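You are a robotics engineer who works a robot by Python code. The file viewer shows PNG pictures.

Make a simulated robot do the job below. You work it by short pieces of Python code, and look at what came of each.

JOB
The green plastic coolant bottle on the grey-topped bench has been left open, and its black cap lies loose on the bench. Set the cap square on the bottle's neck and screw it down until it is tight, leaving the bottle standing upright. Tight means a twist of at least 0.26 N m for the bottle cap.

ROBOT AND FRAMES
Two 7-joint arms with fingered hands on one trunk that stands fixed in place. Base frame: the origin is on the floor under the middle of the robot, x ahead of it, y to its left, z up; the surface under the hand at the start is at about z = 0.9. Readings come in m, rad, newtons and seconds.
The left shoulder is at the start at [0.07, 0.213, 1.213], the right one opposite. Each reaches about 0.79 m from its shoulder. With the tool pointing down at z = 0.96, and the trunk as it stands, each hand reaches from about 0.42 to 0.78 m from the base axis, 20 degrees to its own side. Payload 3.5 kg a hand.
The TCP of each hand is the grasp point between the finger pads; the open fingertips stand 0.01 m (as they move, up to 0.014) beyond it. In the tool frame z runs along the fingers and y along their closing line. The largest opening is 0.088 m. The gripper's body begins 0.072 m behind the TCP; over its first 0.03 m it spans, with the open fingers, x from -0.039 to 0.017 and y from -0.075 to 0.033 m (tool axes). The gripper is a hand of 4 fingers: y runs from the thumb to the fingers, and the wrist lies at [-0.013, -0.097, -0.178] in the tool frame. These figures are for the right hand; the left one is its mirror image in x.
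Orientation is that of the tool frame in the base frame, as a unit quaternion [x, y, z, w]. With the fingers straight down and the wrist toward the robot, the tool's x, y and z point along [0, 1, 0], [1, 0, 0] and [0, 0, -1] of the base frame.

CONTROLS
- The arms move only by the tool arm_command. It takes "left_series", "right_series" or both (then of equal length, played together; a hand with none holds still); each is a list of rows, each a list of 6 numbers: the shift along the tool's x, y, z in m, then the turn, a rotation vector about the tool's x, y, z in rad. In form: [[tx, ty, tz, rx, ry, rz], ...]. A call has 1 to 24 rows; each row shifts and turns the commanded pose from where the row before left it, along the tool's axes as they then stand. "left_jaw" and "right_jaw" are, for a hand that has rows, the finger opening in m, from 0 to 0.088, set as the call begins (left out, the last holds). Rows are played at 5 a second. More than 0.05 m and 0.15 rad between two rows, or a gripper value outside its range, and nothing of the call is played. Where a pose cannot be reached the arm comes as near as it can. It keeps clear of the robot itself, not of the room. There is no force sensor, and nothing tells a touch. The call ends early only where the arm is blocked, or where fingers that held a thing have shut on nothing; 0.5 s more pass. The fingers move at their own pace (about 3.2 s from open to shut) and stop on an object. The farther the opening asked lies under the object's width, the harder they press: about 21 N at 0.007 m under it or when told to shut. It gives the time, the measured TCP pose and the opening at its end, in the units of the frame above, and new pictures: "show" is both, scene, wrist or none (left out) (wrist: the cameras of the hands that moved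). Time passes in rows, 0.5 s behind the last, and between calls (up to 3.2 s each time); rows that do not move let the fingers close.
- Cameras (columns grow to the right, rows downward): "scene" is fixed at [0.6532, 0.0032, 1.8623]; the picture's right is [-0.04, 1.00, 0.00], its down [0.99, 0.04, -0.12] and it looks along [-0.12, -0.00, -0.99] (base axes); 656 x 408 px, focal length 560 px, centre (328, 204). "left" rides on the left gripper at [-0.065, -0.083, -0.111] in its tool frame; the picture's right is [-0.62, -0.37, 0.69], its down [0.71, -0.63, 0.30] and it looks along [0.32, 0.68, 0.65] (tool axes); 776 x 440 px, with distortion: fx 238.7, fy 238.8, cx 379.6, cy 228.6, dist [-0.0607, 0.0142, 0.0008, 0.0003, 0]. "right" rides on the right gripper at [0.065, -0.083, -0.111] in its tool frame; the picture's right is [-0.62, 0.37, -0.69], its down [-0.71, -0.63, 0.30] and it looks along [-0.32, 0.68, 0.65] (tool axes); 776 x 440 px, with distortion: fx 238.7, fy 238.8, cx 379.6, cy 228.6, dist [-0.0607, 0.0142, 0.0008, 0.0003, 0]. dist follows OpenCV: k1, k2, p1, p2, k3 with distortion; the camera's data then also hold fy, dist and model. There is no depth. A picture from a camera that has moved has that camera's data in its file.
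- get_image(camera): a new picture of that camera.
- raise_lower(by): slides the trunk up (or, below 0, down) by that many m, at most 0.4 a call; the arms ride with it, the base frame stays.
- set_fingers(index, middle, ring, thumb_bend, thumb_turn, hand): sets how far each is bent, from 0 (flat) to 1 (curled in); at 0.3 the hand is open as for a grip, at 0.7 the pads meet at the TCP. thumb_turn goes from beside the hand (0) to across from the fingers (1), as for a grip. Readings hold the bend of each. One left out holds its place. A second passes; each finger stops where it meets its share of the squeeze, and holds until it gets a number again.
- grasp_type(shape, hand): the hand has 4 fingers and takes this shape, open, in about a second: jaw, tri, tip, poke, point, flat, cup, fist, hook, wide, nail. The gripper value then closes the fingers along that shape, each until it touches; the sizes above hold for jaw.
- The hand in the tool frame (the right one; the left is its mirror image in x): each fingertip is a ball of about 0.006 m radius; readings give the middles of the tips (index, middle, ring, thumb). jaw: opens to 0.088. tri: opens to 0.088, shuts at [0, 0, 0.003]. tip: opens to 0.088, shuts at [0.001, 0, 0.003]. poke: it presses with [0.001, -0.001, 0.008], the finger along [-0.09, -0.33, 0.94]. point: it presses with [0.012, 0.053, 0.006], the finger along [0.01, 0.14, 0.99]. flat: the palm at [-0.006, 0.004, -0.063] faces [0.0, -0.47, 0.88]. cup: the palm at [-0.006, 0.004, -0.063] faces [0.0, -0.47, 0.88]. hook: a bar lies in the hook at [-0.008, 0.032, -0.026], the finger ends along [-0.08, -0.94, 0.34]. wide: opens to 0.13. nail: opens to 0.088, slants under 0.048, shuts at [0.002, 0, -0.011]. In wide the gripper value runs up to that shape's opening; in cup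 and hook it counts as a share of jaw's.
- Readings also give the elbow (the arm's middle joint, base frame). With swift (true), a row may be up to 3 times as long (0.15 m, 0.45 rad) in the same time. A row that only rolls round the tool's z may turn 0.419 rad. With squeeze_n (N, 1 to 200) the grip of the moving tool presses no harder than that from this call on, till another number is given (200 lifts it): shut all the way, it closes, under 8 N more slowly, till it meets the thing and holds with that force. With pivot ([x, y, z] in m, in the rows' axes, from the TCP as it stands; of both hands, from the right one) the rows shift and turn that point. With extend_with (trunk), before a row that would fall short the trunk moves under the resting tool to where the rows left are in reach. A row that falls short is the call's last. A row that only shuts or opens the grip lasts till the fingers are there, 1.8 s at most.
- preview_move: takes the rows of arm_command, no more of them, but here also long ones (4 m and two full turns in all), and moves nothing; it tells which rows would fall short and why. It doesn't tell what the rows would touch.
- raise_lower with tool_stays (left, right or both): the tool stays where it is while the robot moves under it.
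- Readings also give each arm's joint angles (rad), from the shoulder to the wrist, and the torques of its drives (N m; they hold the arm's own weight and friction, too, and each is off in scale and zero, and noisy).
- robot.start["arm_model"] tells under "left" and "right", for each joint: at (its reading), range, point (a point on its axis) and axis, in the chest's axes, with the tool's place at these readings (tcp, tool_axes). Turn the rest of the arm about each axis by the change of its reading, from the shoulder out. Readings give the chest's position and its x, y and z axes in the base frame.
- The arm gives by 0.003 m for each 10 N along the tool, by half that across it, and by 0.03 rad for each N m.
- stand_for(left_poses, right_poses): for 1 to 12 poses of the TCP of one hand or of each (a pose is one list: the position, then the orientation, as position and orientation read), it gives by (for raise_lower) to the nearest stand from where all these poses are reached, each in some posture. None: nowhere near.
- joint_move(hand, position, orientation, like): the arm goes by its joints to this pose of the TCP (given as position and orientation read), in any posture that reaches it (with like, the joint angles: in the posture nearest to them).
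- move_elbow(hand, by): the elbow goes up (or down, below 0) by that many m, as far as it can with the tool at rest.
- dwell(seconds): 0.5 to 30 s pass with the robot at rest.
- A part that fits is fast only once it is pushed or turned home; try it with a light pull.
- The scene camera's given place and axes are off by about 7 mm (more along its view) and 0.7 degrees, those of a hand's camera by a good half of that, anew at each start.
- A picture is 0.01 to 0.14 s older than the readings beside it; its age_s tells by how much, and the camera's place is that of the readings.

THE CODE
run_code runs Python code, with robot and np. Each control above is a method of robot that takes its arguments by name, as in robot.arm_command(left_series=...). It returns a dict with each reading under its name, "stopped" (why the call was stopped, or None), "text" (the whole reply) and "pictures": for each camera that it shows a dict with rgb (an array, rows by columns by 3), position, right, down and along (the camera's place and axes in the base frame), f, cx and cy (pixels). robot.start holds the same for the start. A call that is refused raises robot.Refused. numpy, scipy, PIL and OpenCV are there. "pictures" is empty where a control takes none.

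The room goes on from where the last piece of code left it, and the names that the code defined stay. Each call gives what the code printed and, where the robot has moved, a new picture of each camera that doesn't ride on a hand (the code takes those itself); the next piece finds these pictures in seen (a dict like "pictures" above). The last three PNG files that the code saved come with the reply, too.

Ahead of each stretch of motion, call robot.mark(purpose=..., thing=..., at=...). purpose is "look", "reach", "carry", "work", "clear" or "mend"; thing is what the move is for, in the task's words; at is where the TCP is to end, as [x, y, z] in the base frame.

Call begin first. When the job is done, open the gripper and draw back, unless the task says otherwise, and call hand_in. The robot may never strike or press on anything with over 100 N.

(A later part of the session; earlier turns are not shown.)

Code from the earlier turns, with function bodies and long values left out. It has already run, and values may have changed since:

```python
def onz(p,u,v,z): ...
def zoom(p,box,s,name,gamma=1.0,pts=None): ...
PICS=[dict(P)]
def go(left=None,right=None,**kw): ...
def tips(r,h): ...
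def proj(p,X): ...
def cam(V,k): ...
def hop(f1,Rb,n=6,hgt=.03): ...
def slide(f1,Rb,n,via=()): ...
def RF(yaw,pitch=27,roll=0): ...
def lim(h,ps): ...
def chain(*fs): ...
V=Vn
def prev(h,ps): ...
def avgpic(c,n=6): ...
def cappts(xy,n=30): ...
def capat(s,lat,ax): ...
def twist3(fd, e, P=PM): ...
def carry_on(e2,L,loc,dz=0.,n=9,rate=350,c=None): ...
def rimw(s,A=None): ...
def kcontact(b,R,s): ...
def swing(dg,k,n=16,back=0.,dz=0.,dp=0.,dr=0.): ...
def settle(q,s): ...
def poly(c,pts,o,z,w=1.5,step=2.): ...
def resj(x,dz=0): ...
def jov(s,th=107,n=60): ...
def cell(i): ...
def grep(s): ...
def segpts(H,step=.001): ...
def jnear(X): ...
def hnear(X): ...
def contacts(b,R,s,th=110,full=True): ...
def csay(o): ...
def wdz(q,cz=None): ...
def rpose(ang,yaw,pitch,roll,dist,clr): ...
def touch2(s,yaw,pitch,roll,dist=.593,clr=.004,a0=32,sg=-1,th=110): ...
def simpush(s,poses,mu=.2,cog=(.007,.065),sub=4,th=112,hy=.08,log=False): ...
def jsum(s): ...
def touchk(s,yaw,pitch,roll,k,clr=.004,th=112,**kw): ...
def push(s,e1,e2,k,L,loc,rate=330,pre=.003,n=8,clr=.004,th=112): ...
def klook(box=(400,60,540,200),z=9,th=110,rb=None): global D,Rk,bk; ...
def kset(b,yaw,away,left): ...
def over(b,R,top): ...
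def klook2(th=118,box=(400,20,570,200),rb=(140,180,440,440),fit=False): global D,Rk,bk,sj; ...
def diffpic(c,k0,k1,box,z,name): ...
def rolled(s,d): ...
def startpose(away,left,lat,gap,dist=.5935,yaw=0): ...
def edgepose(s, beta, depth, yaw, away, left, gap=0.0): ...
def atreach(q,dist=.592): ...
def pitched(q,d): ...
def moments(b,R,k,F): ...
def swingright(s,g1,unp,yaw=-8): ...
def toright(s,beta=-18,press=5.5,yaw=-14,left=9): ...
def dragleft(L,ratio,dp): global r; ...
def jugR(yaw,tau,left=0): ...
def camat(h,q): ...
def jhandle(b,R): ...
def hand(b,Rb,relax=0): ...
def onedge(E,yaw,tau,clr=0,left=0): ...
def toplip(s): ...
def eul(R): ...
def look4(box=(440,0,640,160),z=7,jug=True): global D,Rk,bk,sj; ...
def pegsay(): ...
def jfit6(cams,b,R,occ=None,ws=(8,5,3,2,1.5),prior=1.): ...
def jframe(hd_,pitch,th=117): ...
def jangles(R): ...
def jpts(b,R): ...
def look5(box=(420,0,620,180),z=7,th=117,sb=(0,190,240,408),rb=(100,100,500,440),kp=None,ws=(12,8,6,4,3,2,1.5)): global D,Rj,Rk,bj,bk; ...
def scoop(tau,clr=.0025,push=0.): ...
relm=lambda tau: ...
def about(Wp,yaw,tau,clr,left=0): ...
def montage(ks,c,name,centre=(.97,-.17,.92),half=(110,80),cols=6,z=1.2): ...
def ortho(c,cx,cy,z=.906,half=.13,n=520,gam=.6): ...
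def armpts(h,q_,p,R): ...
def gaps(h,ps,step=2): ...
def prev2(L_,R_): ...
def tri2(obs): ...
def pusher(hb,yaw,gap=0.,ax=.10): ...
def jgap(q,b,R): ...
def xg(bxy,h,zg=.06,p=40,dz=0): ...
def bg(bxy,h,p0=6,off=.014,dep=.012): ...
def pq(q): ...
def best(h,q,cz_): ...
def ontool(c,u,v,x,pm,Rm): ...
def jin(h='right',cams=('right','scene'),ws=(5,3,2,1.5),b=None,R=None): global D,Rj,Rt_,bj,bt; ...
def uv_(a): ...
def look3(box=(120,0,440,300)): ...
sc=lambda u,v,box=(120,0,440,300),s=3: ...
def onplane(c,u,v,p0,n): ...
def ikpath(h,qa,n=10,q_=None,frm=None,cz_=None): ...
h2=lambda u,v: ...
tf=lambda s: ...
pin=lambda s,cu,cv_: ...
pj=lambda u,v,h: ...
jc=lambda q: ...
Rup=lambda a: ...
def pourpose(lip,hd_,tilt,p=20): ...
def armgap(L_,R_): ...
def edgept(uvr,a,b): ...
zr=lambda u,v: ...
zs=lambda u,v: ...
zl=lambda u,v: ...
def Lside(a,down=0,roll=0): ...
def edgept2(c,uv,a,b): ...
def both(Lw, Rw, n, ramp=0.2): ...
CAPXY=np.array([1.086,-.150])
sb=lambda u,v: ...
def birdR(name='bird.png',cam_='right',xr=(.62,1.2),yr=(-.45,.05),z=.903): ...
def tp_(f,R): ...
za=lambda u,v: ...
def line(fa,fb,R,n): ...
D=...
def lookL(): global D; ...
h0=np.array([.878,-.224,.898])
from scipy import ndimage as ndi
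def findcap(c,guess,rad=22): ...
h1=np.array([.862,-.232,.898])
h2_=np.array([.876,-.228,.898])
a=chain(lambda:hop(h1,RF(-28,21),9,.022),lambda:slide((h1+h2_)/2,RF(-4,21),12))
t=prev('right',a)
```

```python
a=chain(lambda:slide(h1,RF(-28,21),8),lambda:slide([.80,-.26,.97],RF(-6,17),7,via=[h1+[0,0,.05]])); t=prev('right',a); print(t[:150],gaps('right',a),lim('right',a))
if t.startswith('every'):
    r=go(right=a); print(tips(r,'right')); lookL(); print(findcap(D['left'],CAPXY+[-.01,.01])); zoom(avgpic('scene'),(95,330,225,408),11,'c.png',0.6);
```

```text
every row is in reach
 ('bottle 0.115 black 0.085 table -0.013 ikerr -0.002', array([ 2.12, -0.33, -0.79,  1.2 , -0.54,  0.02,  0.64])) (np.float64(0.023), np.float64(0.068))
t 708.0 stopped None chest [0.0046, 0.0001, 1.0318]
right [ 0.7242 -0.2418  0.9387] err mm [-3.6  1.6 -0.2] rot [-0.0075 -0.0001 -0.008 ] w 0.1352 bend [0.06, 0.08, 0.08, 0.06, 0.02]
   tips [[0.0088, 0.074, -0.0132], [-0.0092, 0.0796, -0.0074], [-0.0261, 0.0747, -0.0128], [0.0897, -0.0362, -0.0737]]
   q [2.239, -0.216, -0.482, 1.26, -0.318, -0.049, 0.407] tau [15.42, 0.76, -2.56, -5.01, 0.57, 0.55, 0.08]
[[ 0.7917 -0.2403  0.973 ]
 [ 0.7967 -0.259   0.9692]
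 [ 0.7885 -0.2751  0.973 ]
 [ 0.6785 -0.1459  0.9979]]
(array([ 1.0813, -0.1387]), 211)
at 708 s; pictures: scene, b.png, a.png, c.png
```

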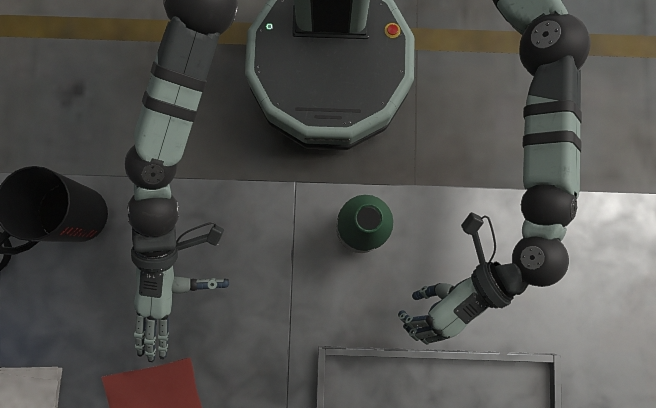

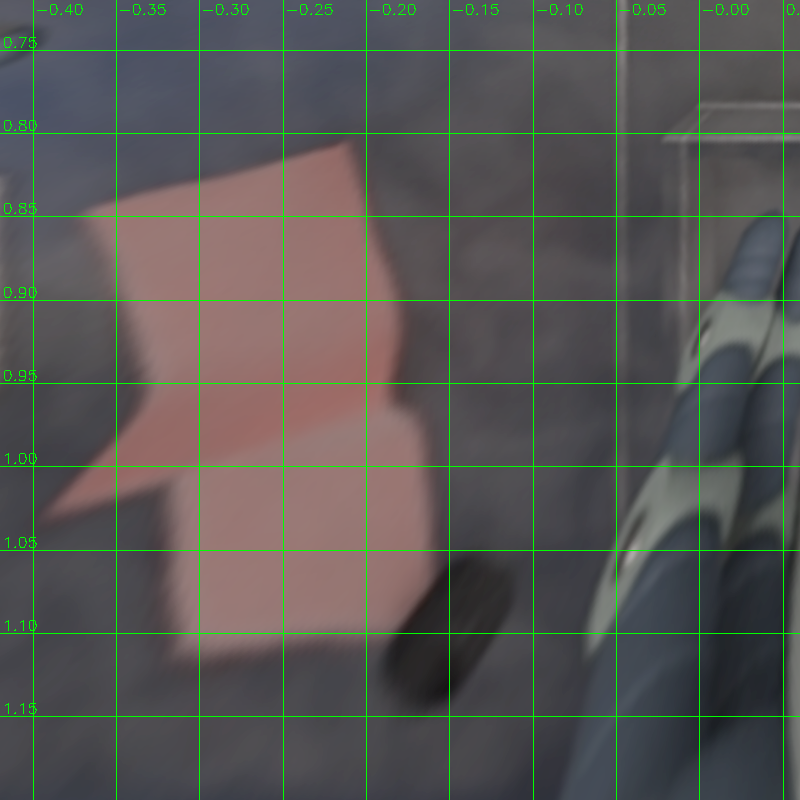

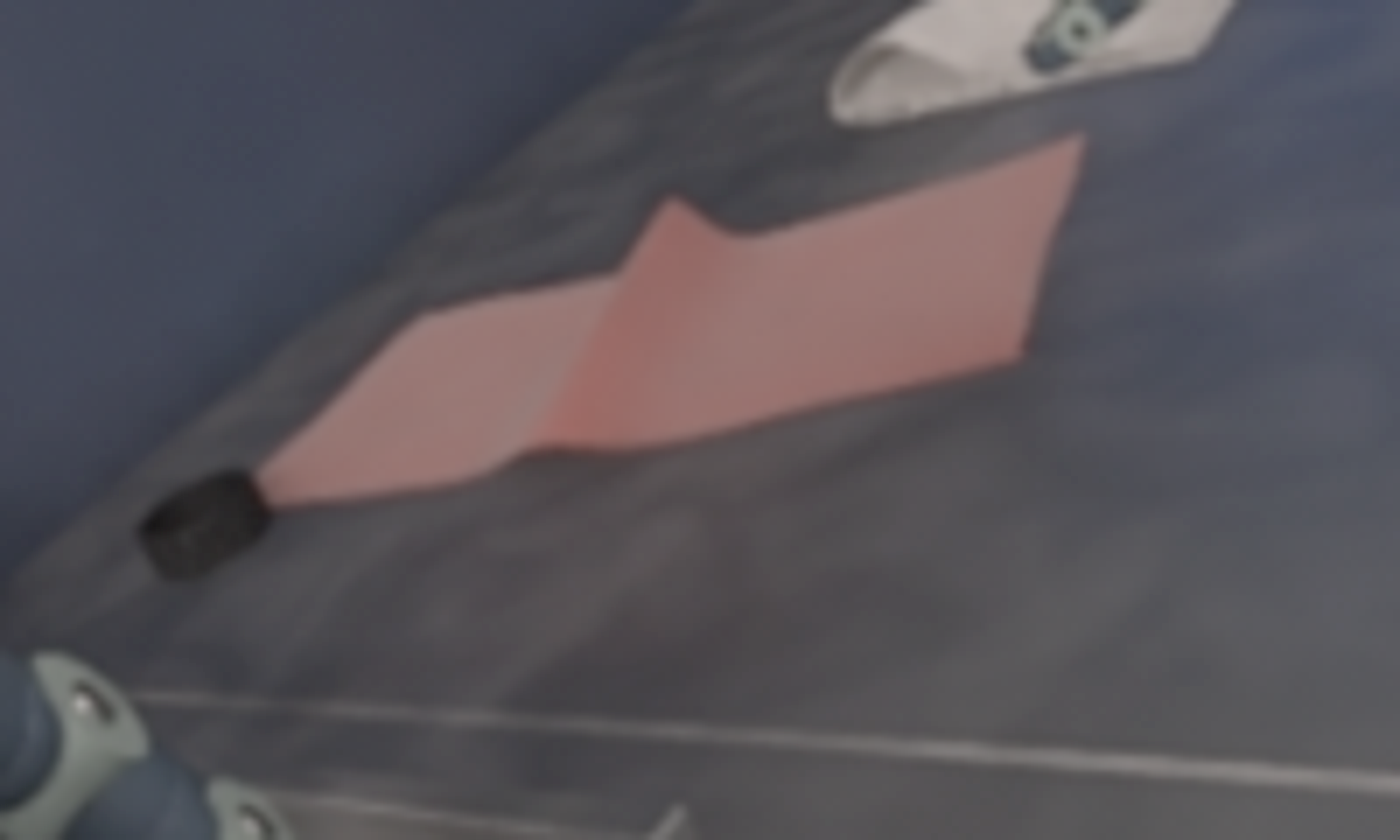

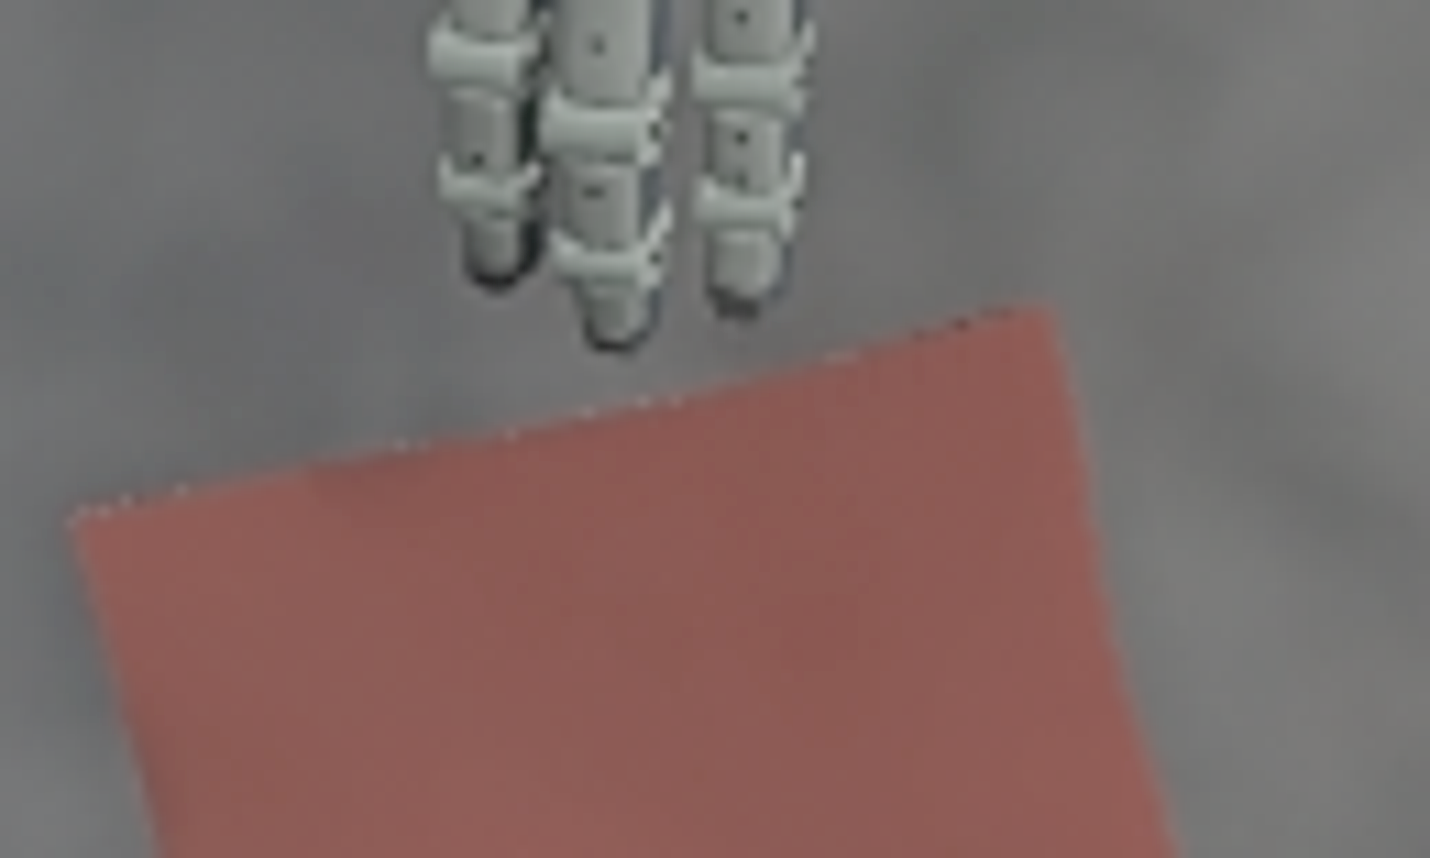

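```python
CAPXY=np.array([1.080,-.138])
k0=np.array([.840,-.283,.901]); k1=np.array([.850,-.256,.901]); k2=np.array([.891,-.2545,.901])
a=chain(lambda:slide(k0,RF(8,20),5,via=[k0+[0,0,.03]]),lambda:slide(k1,RF(-3,21),7),lambda:slide(k2,RF(-3,23),11)); t=prev('right',a); g=gaps('right',a,1); print(t[:150],g,lim('right',a))
if t.startswith('every') and float(g[0].split()[3])>.02:
    r=go(right=a[:12]); print(tips(r,'right')); lookL(); print(findcap(D['left'],CAPXY)); zoom(avgpic('right'),(300,20,460,180),7,'c.png',0.7,pts=proj(D['right'],cappts(CAPXY)));
```

```text
every row is in reach
 ('bottle 0.184 black -0.002 table -0.012 ikerr -0.000', array([ 1.63,  0.03, -0.35,  0.27, -0.18, -0.29,  0.35])) (np.float64(0.024), np.float64(0.062))
at 708 s; pictures: scene
```

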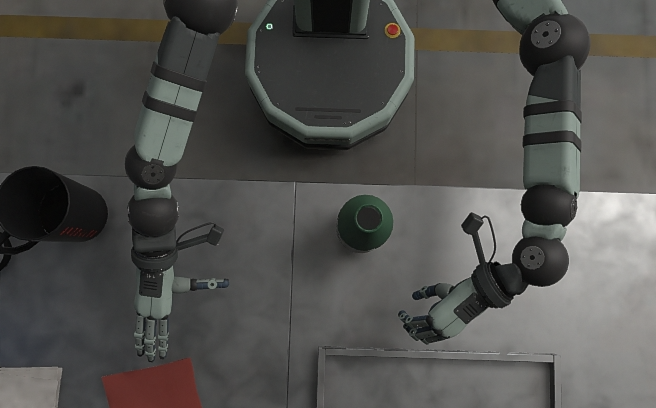

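```python
k0=np.array([.843,-.282,.901]); k1=np.array([.853,-.256,.901])
a=chain(lambda:slide(k0,RF(0,20),5,via=[k0+[0,0,.03]]),lambda:slide(k1,RF(-9,21),7)); t=prev('right',a); g=gaps('right',a,1); print(t[:150],g,lim('right',a))
if t.startswith('every') and float(g[0].split()[3])>.02:
    r=go(right=a[:12]); print(tips(r,'right')); lookL(); print(findcap(D['left'],CAPXY)); zoom(avgpic('right'),(300,20,460,180),7,'c.png',0.7,pts=proj(D['right'],cappts(CAPXY)));
```

```text
every row is in reach
 ('bottle 0.178 black 0.038 table -0.010 ikerr -0.000', array([ 1.91, -0.16, -0.44,  0.89, -0.13, -0.06,  0.48])) (np.float64(0.023), np.float64(0.029))
t 710.8 stopped None chest [0.0049, 0.0008, 1.031]
right [ 0.7835 -0.2362  0.8676] err mm [-0.6 -0.2  2.7] rot [-0.0066 -0.0127  0.0005] w 0.1359 bend [0.06, 0.06, 0.07, 0.06, 0.02]
   tips [[0.0082, 0.0752, -0.0143], [-0.0087, 0.0832, -0.0111], [-0.0261, 0.0747, -0.0128], [0.0897, -0.0362, -0.0737]]
   q [1.929, -0.162, -0.421, 0.911, -0.105, -0.031, 0.463] tau [14.4, 0.5, -0.88, -3.71, 0.1, -0.02, 0.01]
[[ 0.8485 -0.238   0.9087]
 [ 0.8544 -0.256   0.9088]
 [ 0.8433 -0.2719  0.9073]
 [ 0.7373 -0.1378  0.9222]]
(array([ 1.0814, -0.1387]), 211)
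at 711 s; pictures: scene, b.png, a.png, c.png
```

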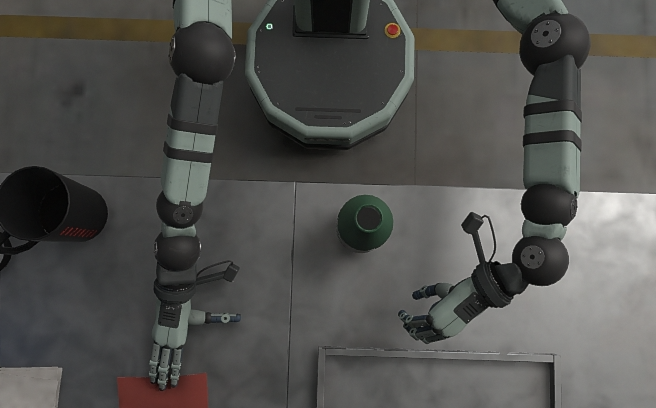

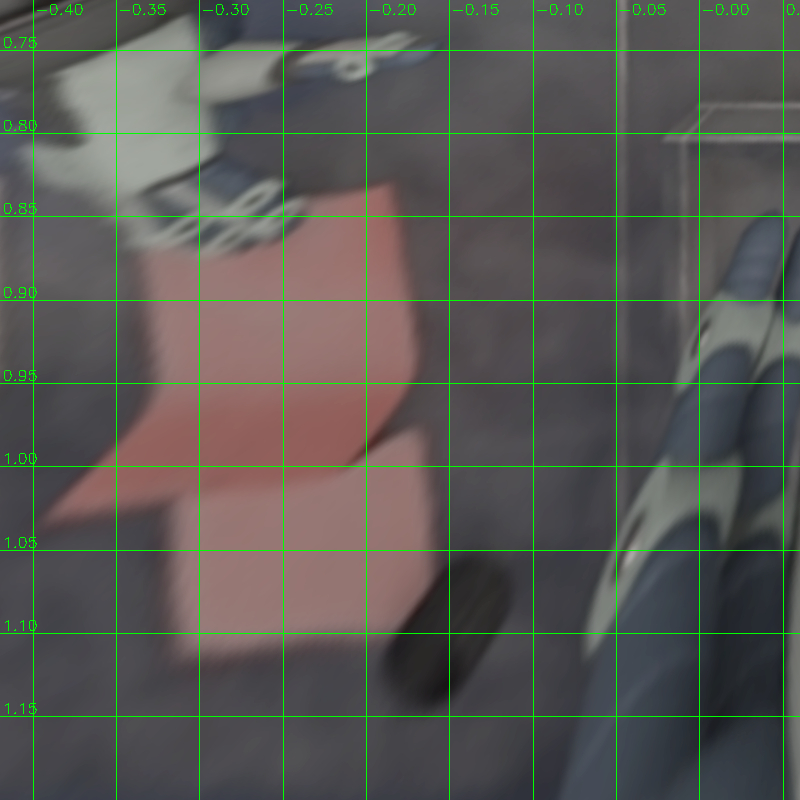

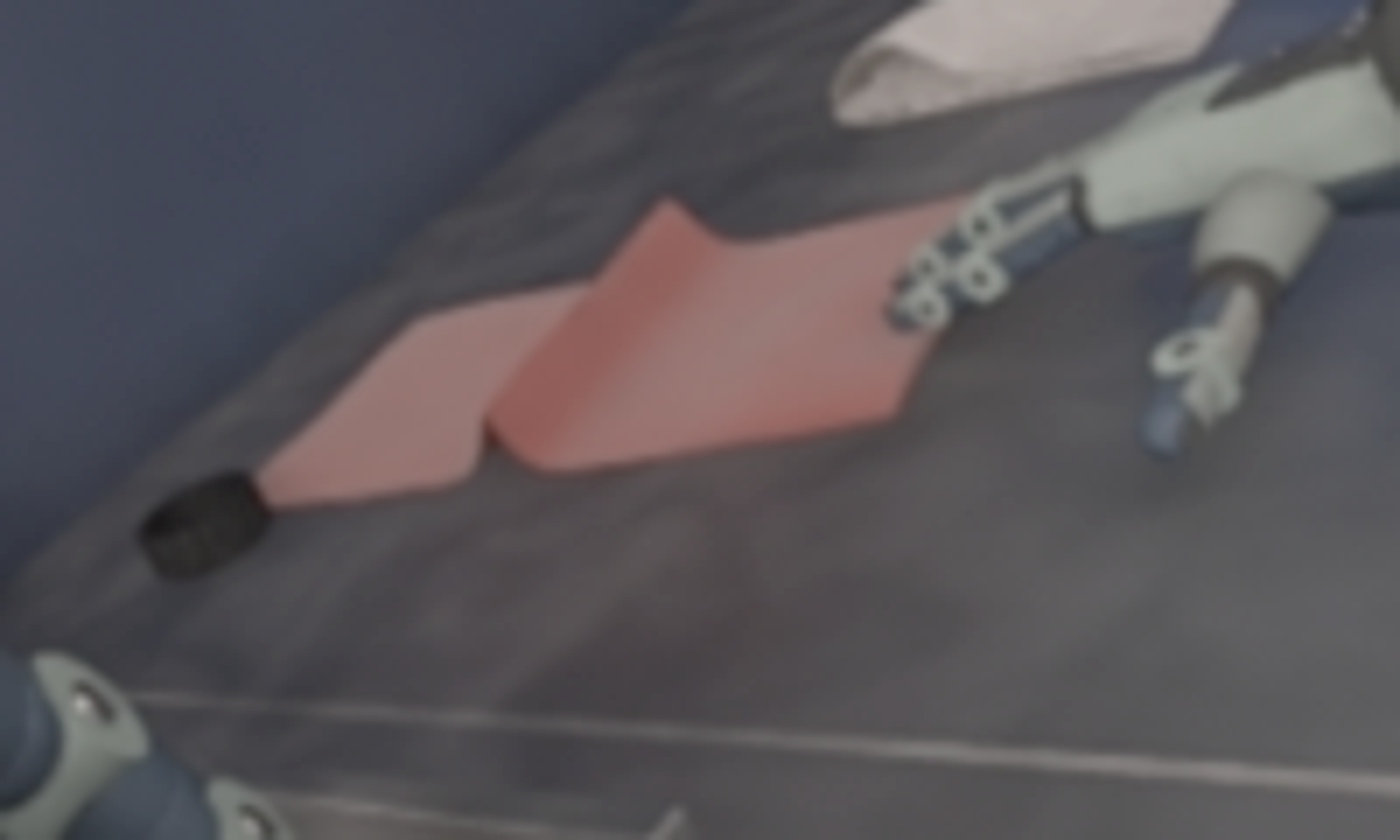

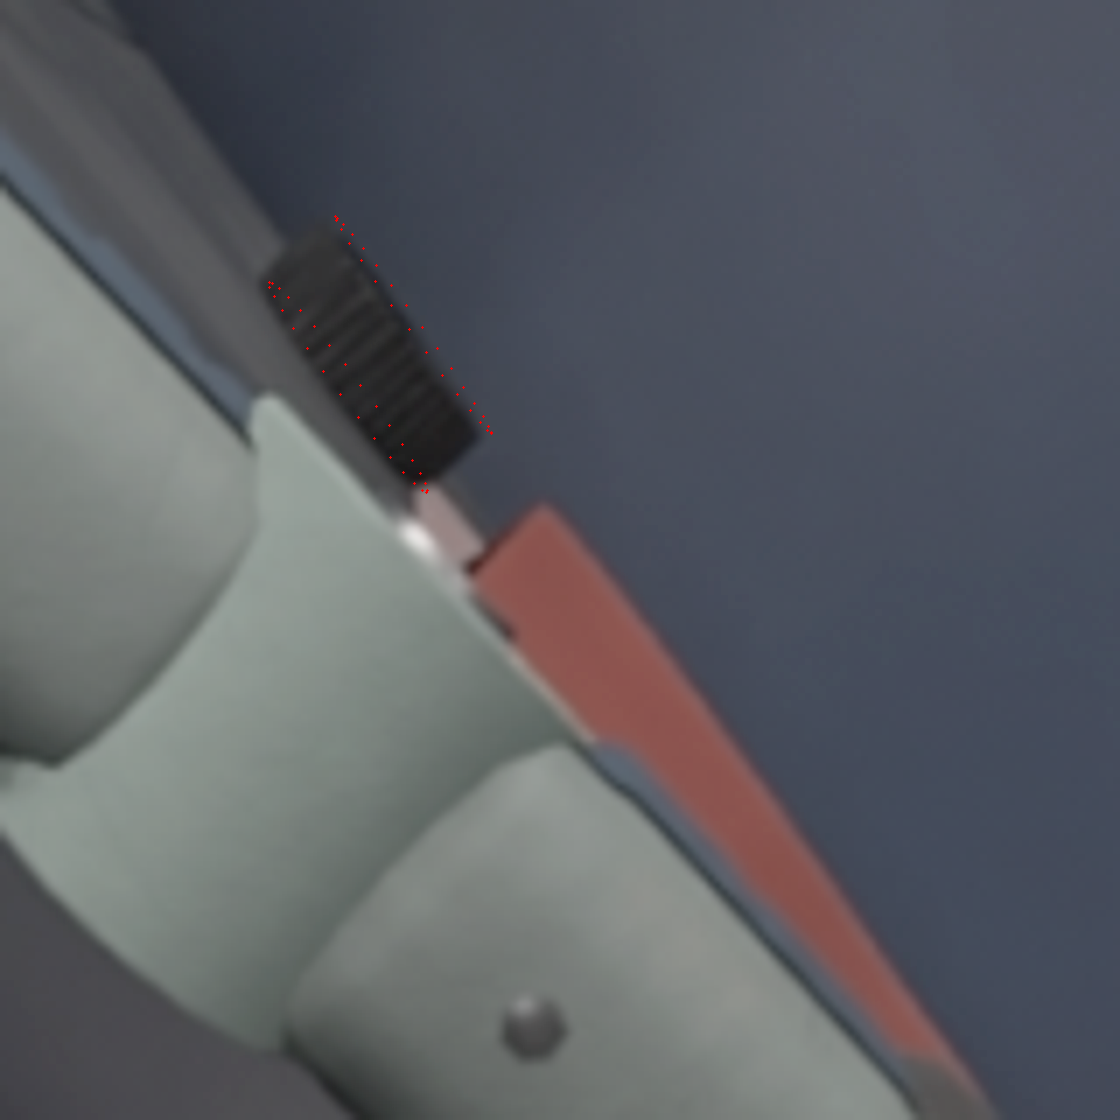

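```python
k1=np.array([.849,-.257,.901])
for s in (.044,.043,.042,.040):
    k2=k1+s*uv_(3)
    a=chain(lambda:hop(k1,RF(-3,22),5,.013),lambda:slide(k2,RF(-3,23),12)); t=prev('right',a)
    if t.startswith('every'): break
g=gaps('right',a,1); print(s,t[:150],g,lim('right',a))
if t.startswith('every') and float(g[0].split()[3])>.02:
    r=go(right=a); print(tips(r,'right')); lookL(); print(findcap(D['left'],CAPXY)); zoom(avgpic('right'),(300,20,460,180),7,'c.png',0.7,pts=proj(D['right'],cappts(CAPXY)));
```

```text
0.044 every row is in reach
 ('bottle 0.179 black 0.075 table -0.012 ikerr -0.002', array([ 1.6 ,  0.06,  0.01,  0.2 , -0.  , -0.36, -0.01])) (np.float64(0.008), np.float64(0.029))
t 714.6 stopped None chest [0.0033, 0.0005, 1.0325]
right [ 0.8235 -0.2436  0.8656] err mm [-0.1 -1.5  3.2] rot [-0.0093 -0.0128  0.0044] w 0.1355 bend [0.06, 0.06, 0.07, 0.06, 0.02]
   tips [[0.0092, 0.0753, -0.0141], [-0.0092, 0.0823, -0.0096], [-0.0261, 0.0747, -0.0128], [0.0897, -0.0362, -0.0737]]
   q [1.581, 0.058, -0.08, 0.159, -0.047, -0.354, 0.075] tau [15.28, 1.44, 0.41, -4.59, 0.38, -0.07, 0.03]
[[ 0.8871 -0.2371  0.9088]
 [ 0.8944 -0.2559  0.9076]
 [ 0.8854 -0.2723  0.9076]
 [ 0.7651 -0.1505  0.9177]]
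(array([ 1.0833, -0.1356]), 211)
at 715 s; pictures: scene, b.png, a.png, c.png
```

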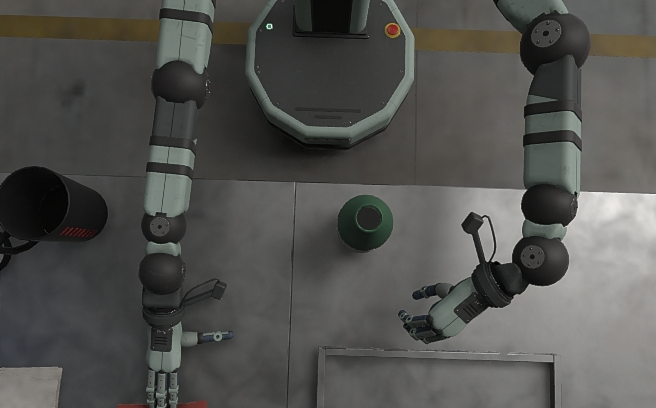

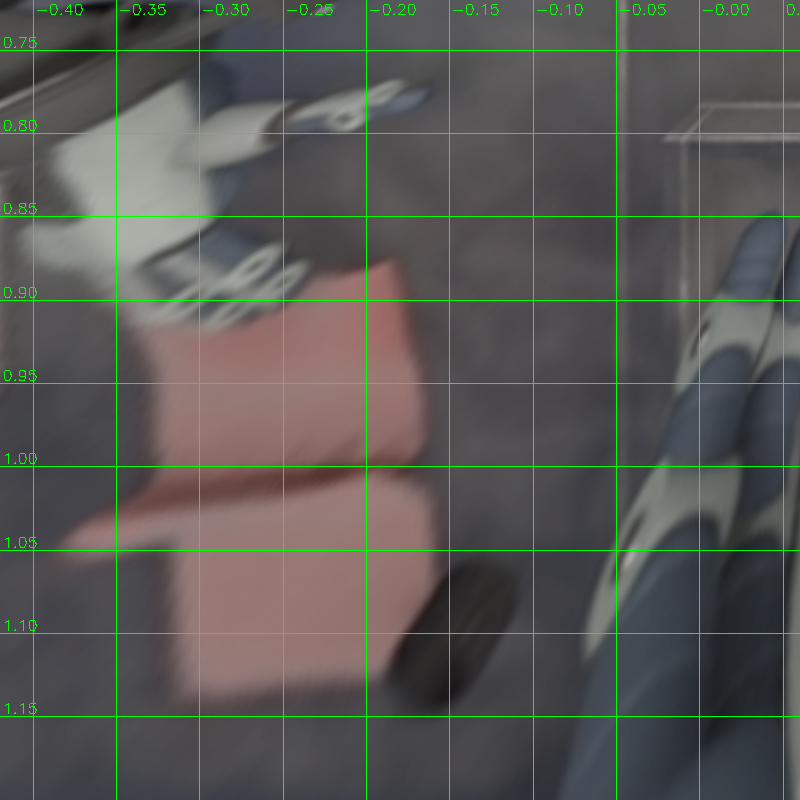

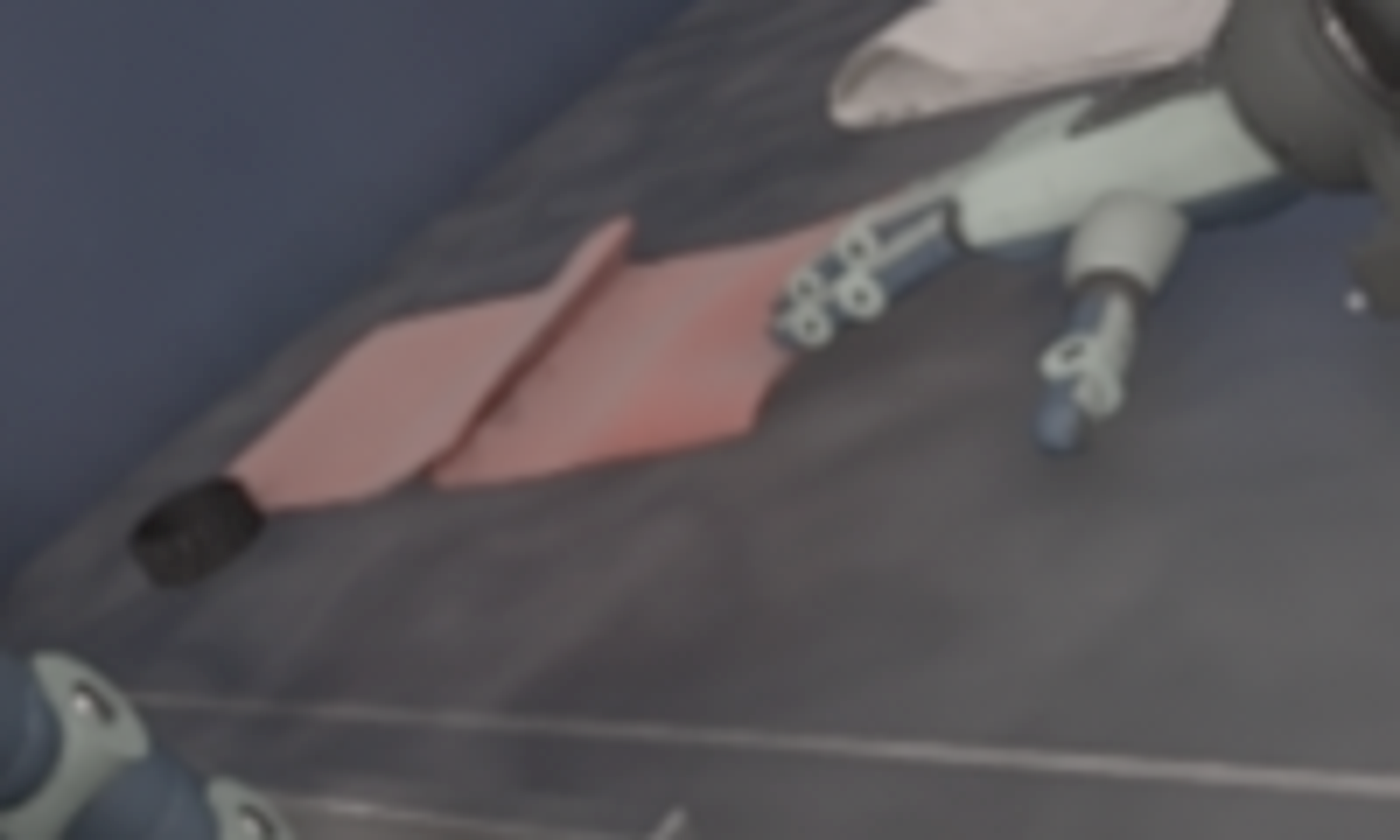

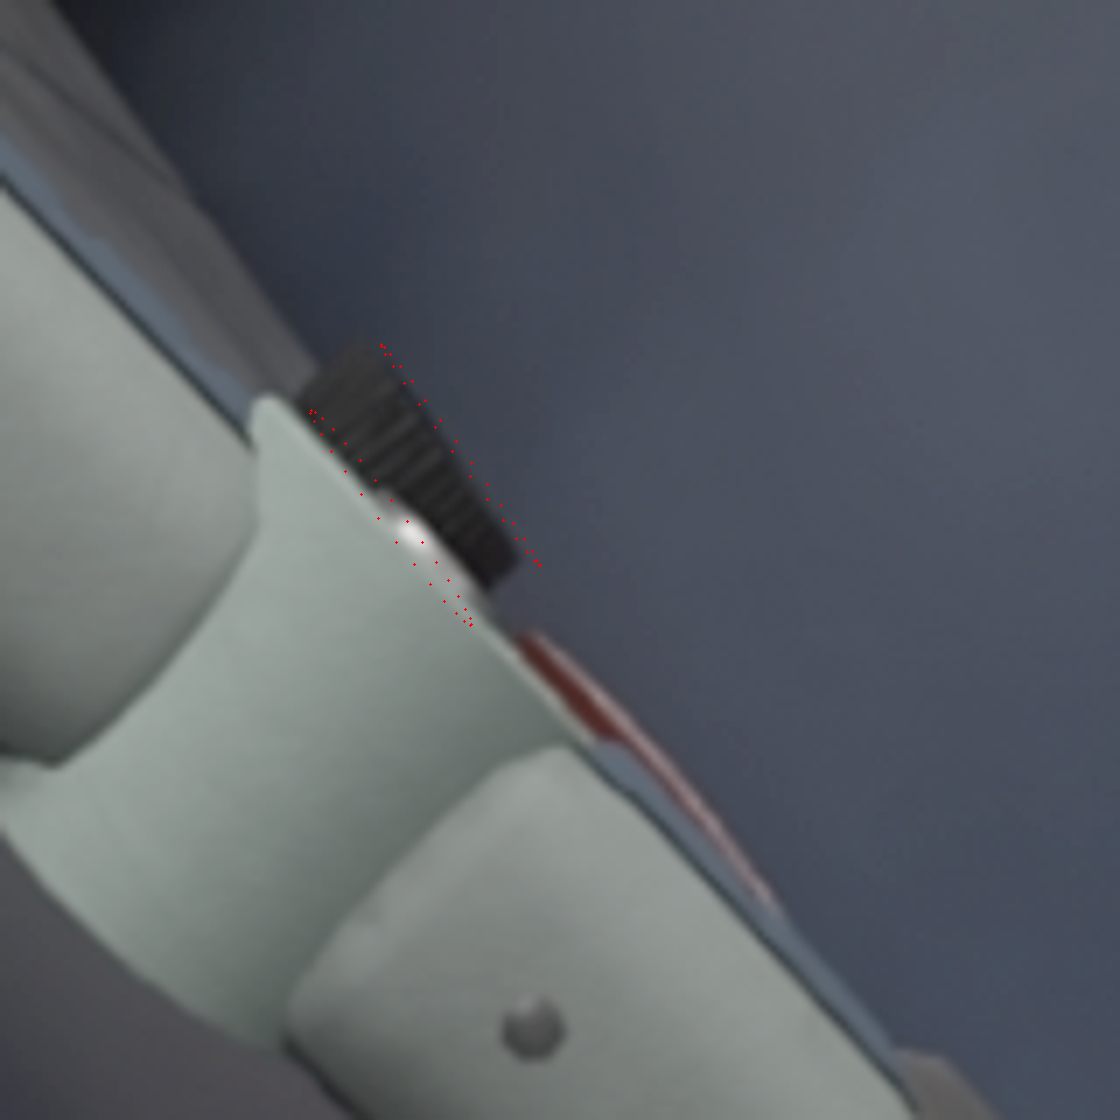

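```python
CAPXY=np.array([1.082,-.135])
k3=k2-.047*uv_(4); g0=np.array([.850,-.215,.901]); g1=g0+.025*uv_(160)
a=chain(lambda:slide(k3,RF(-3,22),7),lambda:hop(g0,RF(-2,20),6,.014),lambda:slide(g1,RF(2,20),8)); t=prev('right',a); g=gaps('right',a,1); print(t[:150],g,lim('right',a))
if t.startswith('every') and float(g[0].split()[3])>.02:
    r=go(right=a); print(tips(r,'right')); lookL(); print(findcap(D['left'],CAPXY)); zoom(avgpic('right'),(300,20,460,180),7,'c.png',0.7,pts=proj(D['right'],cappts(CAPXY)));
```

```text
every row is in reach
 ('bottle 0.150 black 0.066 table -0.012 ikerr -0.212', array([ 1.66,  0.01, -1.5 ,  0.03, -0.86,  0.02,  1.46])) (np.float64(0.014), np.float64(0.011))
t 719.1 stopped None chest [0.0038, 0.0004, 1.0303]
right [ 0.752  -0.1984  0.8683] err mm [-2.4  1.6  2.2] rot [-0.0049 -0.0122 -0.0057] w 0.1356 bend [0.05, 0.06, 0.07, 0.06, 0.02]
   tips [[0.0092, 0.0753, -0.0141], [-0.0091, 0.0822, -0.0116], [-0.0263, 0.0757, -0.0142], [0.0897, -0.0362, -0.0737]]
   q [2.084, -0.058, -0.131, 1.145, -0.112, 0.075, 0.084] tau [14.21, 0.16, 0.23, -3.36, 0.0, -0.15, 0.03]
[[ 0.8172 -0.1871  0.908 ]
 [ 0.825  -0.2052  0.9082]
 [ 0.8185 -0.2226  0.9085]
 [ 0.6895 -0.1102  0.924 ]]
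(array([ 1.0761, -0.1276]), 219)
at 719 s; pictures: scene, b.png, a.png, c.png
```

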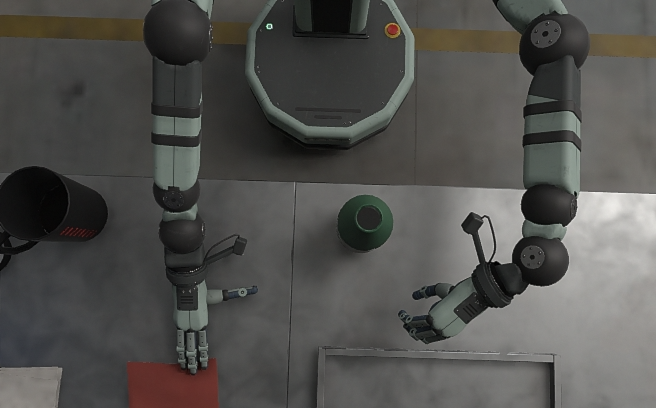

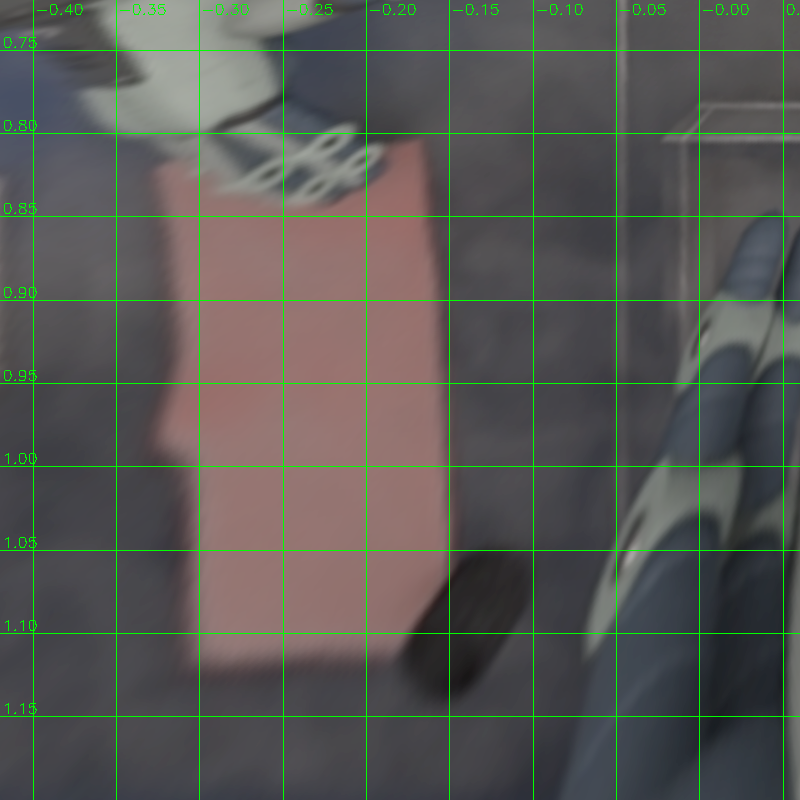

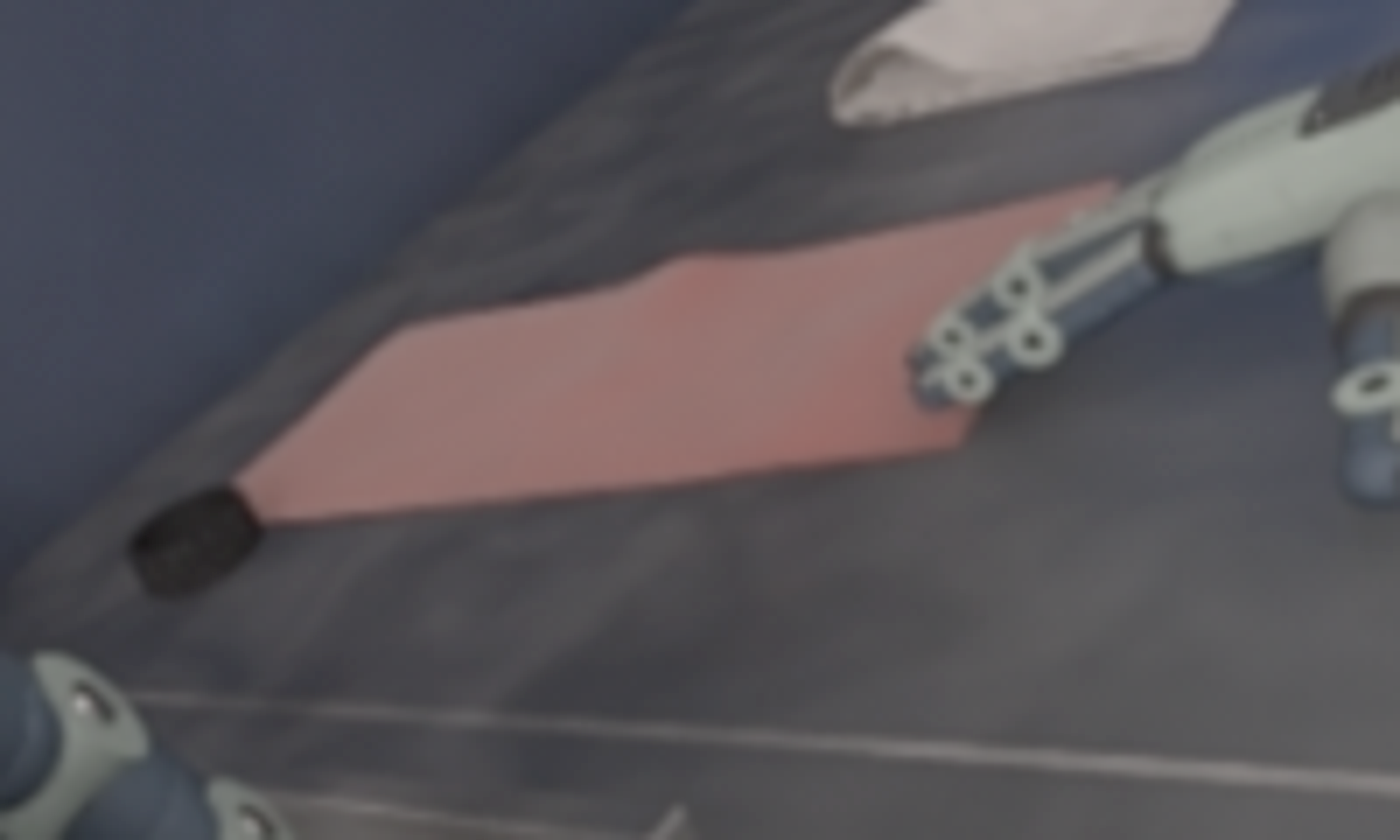

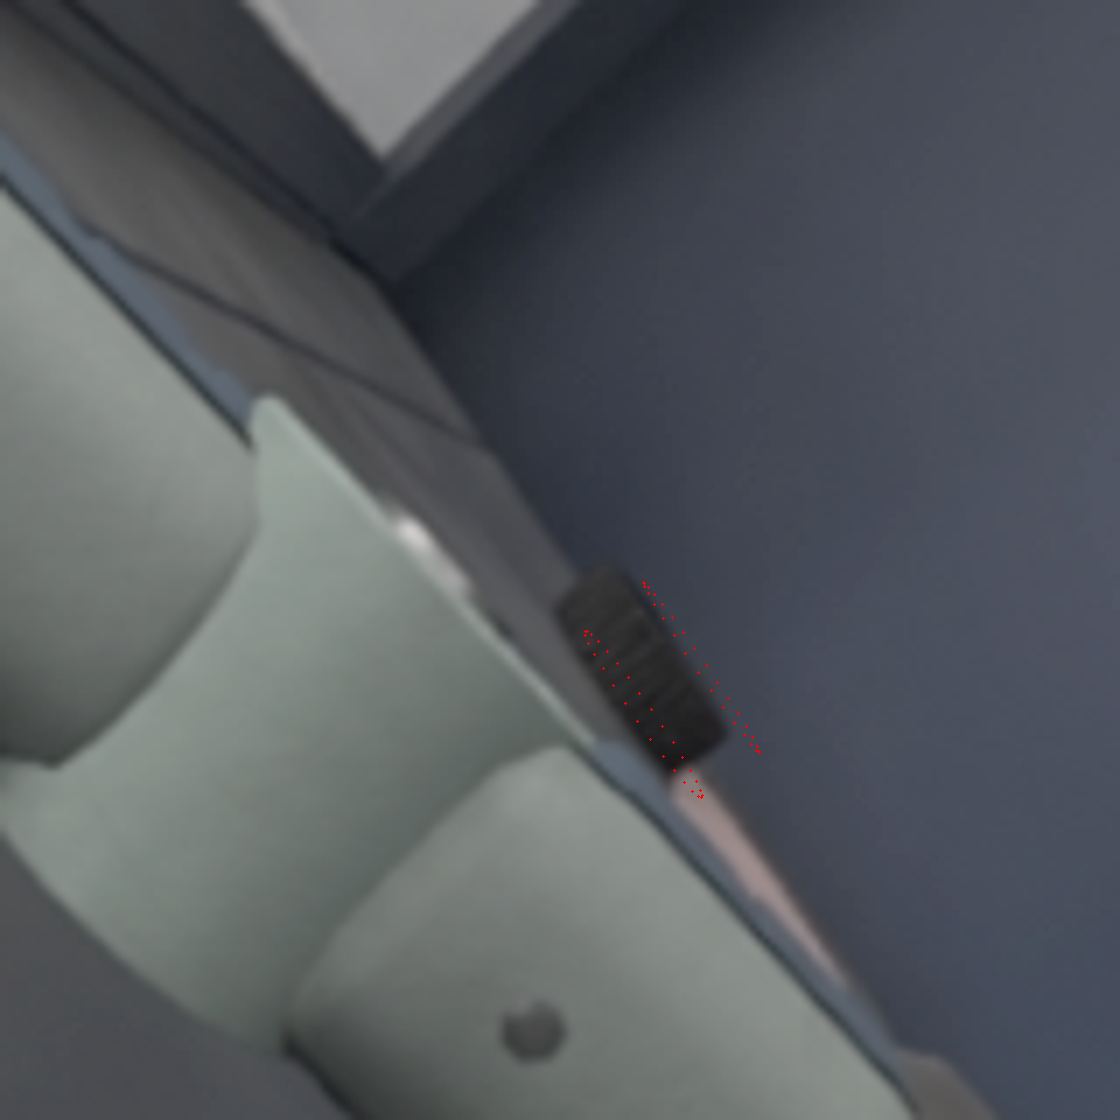

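```python
g2=g1+.04*uv_(156)
a=slide(g2,RF(5,20),10); t=prev('right',a); g=gaps('right',a,1); print(t[:150],g,lim('right',a))
if t.startswith('every') and float(g[0].split()[3])>.02:
    r=go(right=a); print(tips(r,'right')); lookL(); print(findcap(D['left'],CAPXY+[-.015,.02])); zoom(avgpic('right'),(300,20,460,180),7,'c.png',0.7,pts=proj(D['right'],cappts(CAPXY)));
```

```text
every row is in reach
 ('bottle 0.136 black 0.106 table -0.009 ikerr -0.000', array([ 2.19, -0.07, -0.13,  1.35, -0.17,  0.17,  0.04])) (np.float64(0.005), np.float64(0.007))
t 721.4 stopped None chest [0.0037, 0.0003, 1.0303]
right [ 0.7154 -0.1857  0.8681] err mm [-2.2  1.8  2. ] rot [-0.0026 -0.0125 -0.0045] w 0.1356 bend [0.05, 0.06, 0.07, 0.06, 0.02]
   tips [[0.0092, 0.0753, -0.0141], [-0.0103, 0.0828, -0.0105], [-0.0263, 0.0757, -0.0142], [0.0897, -0.0362, -0.0737]]
   q [2.194, -0.077, -0.127, 1.375, -0.157, 0.197, 0.042] tau [13.22, 0.26, 0.22, -2.85, -0.05, -0.25, 0.04]
[[ 0.7799 -0.171   0.9079]
 [ 0.7897 -0.1897  0.9072]
 [ 0.7831 -0.2063  0.9082]
 [ 0.6483 -0.1011  0.9239]]
(array([ 1.0598, -0.1067]), 233)
at 721 s; pictures: scene, b.png, a.png, c.png
```

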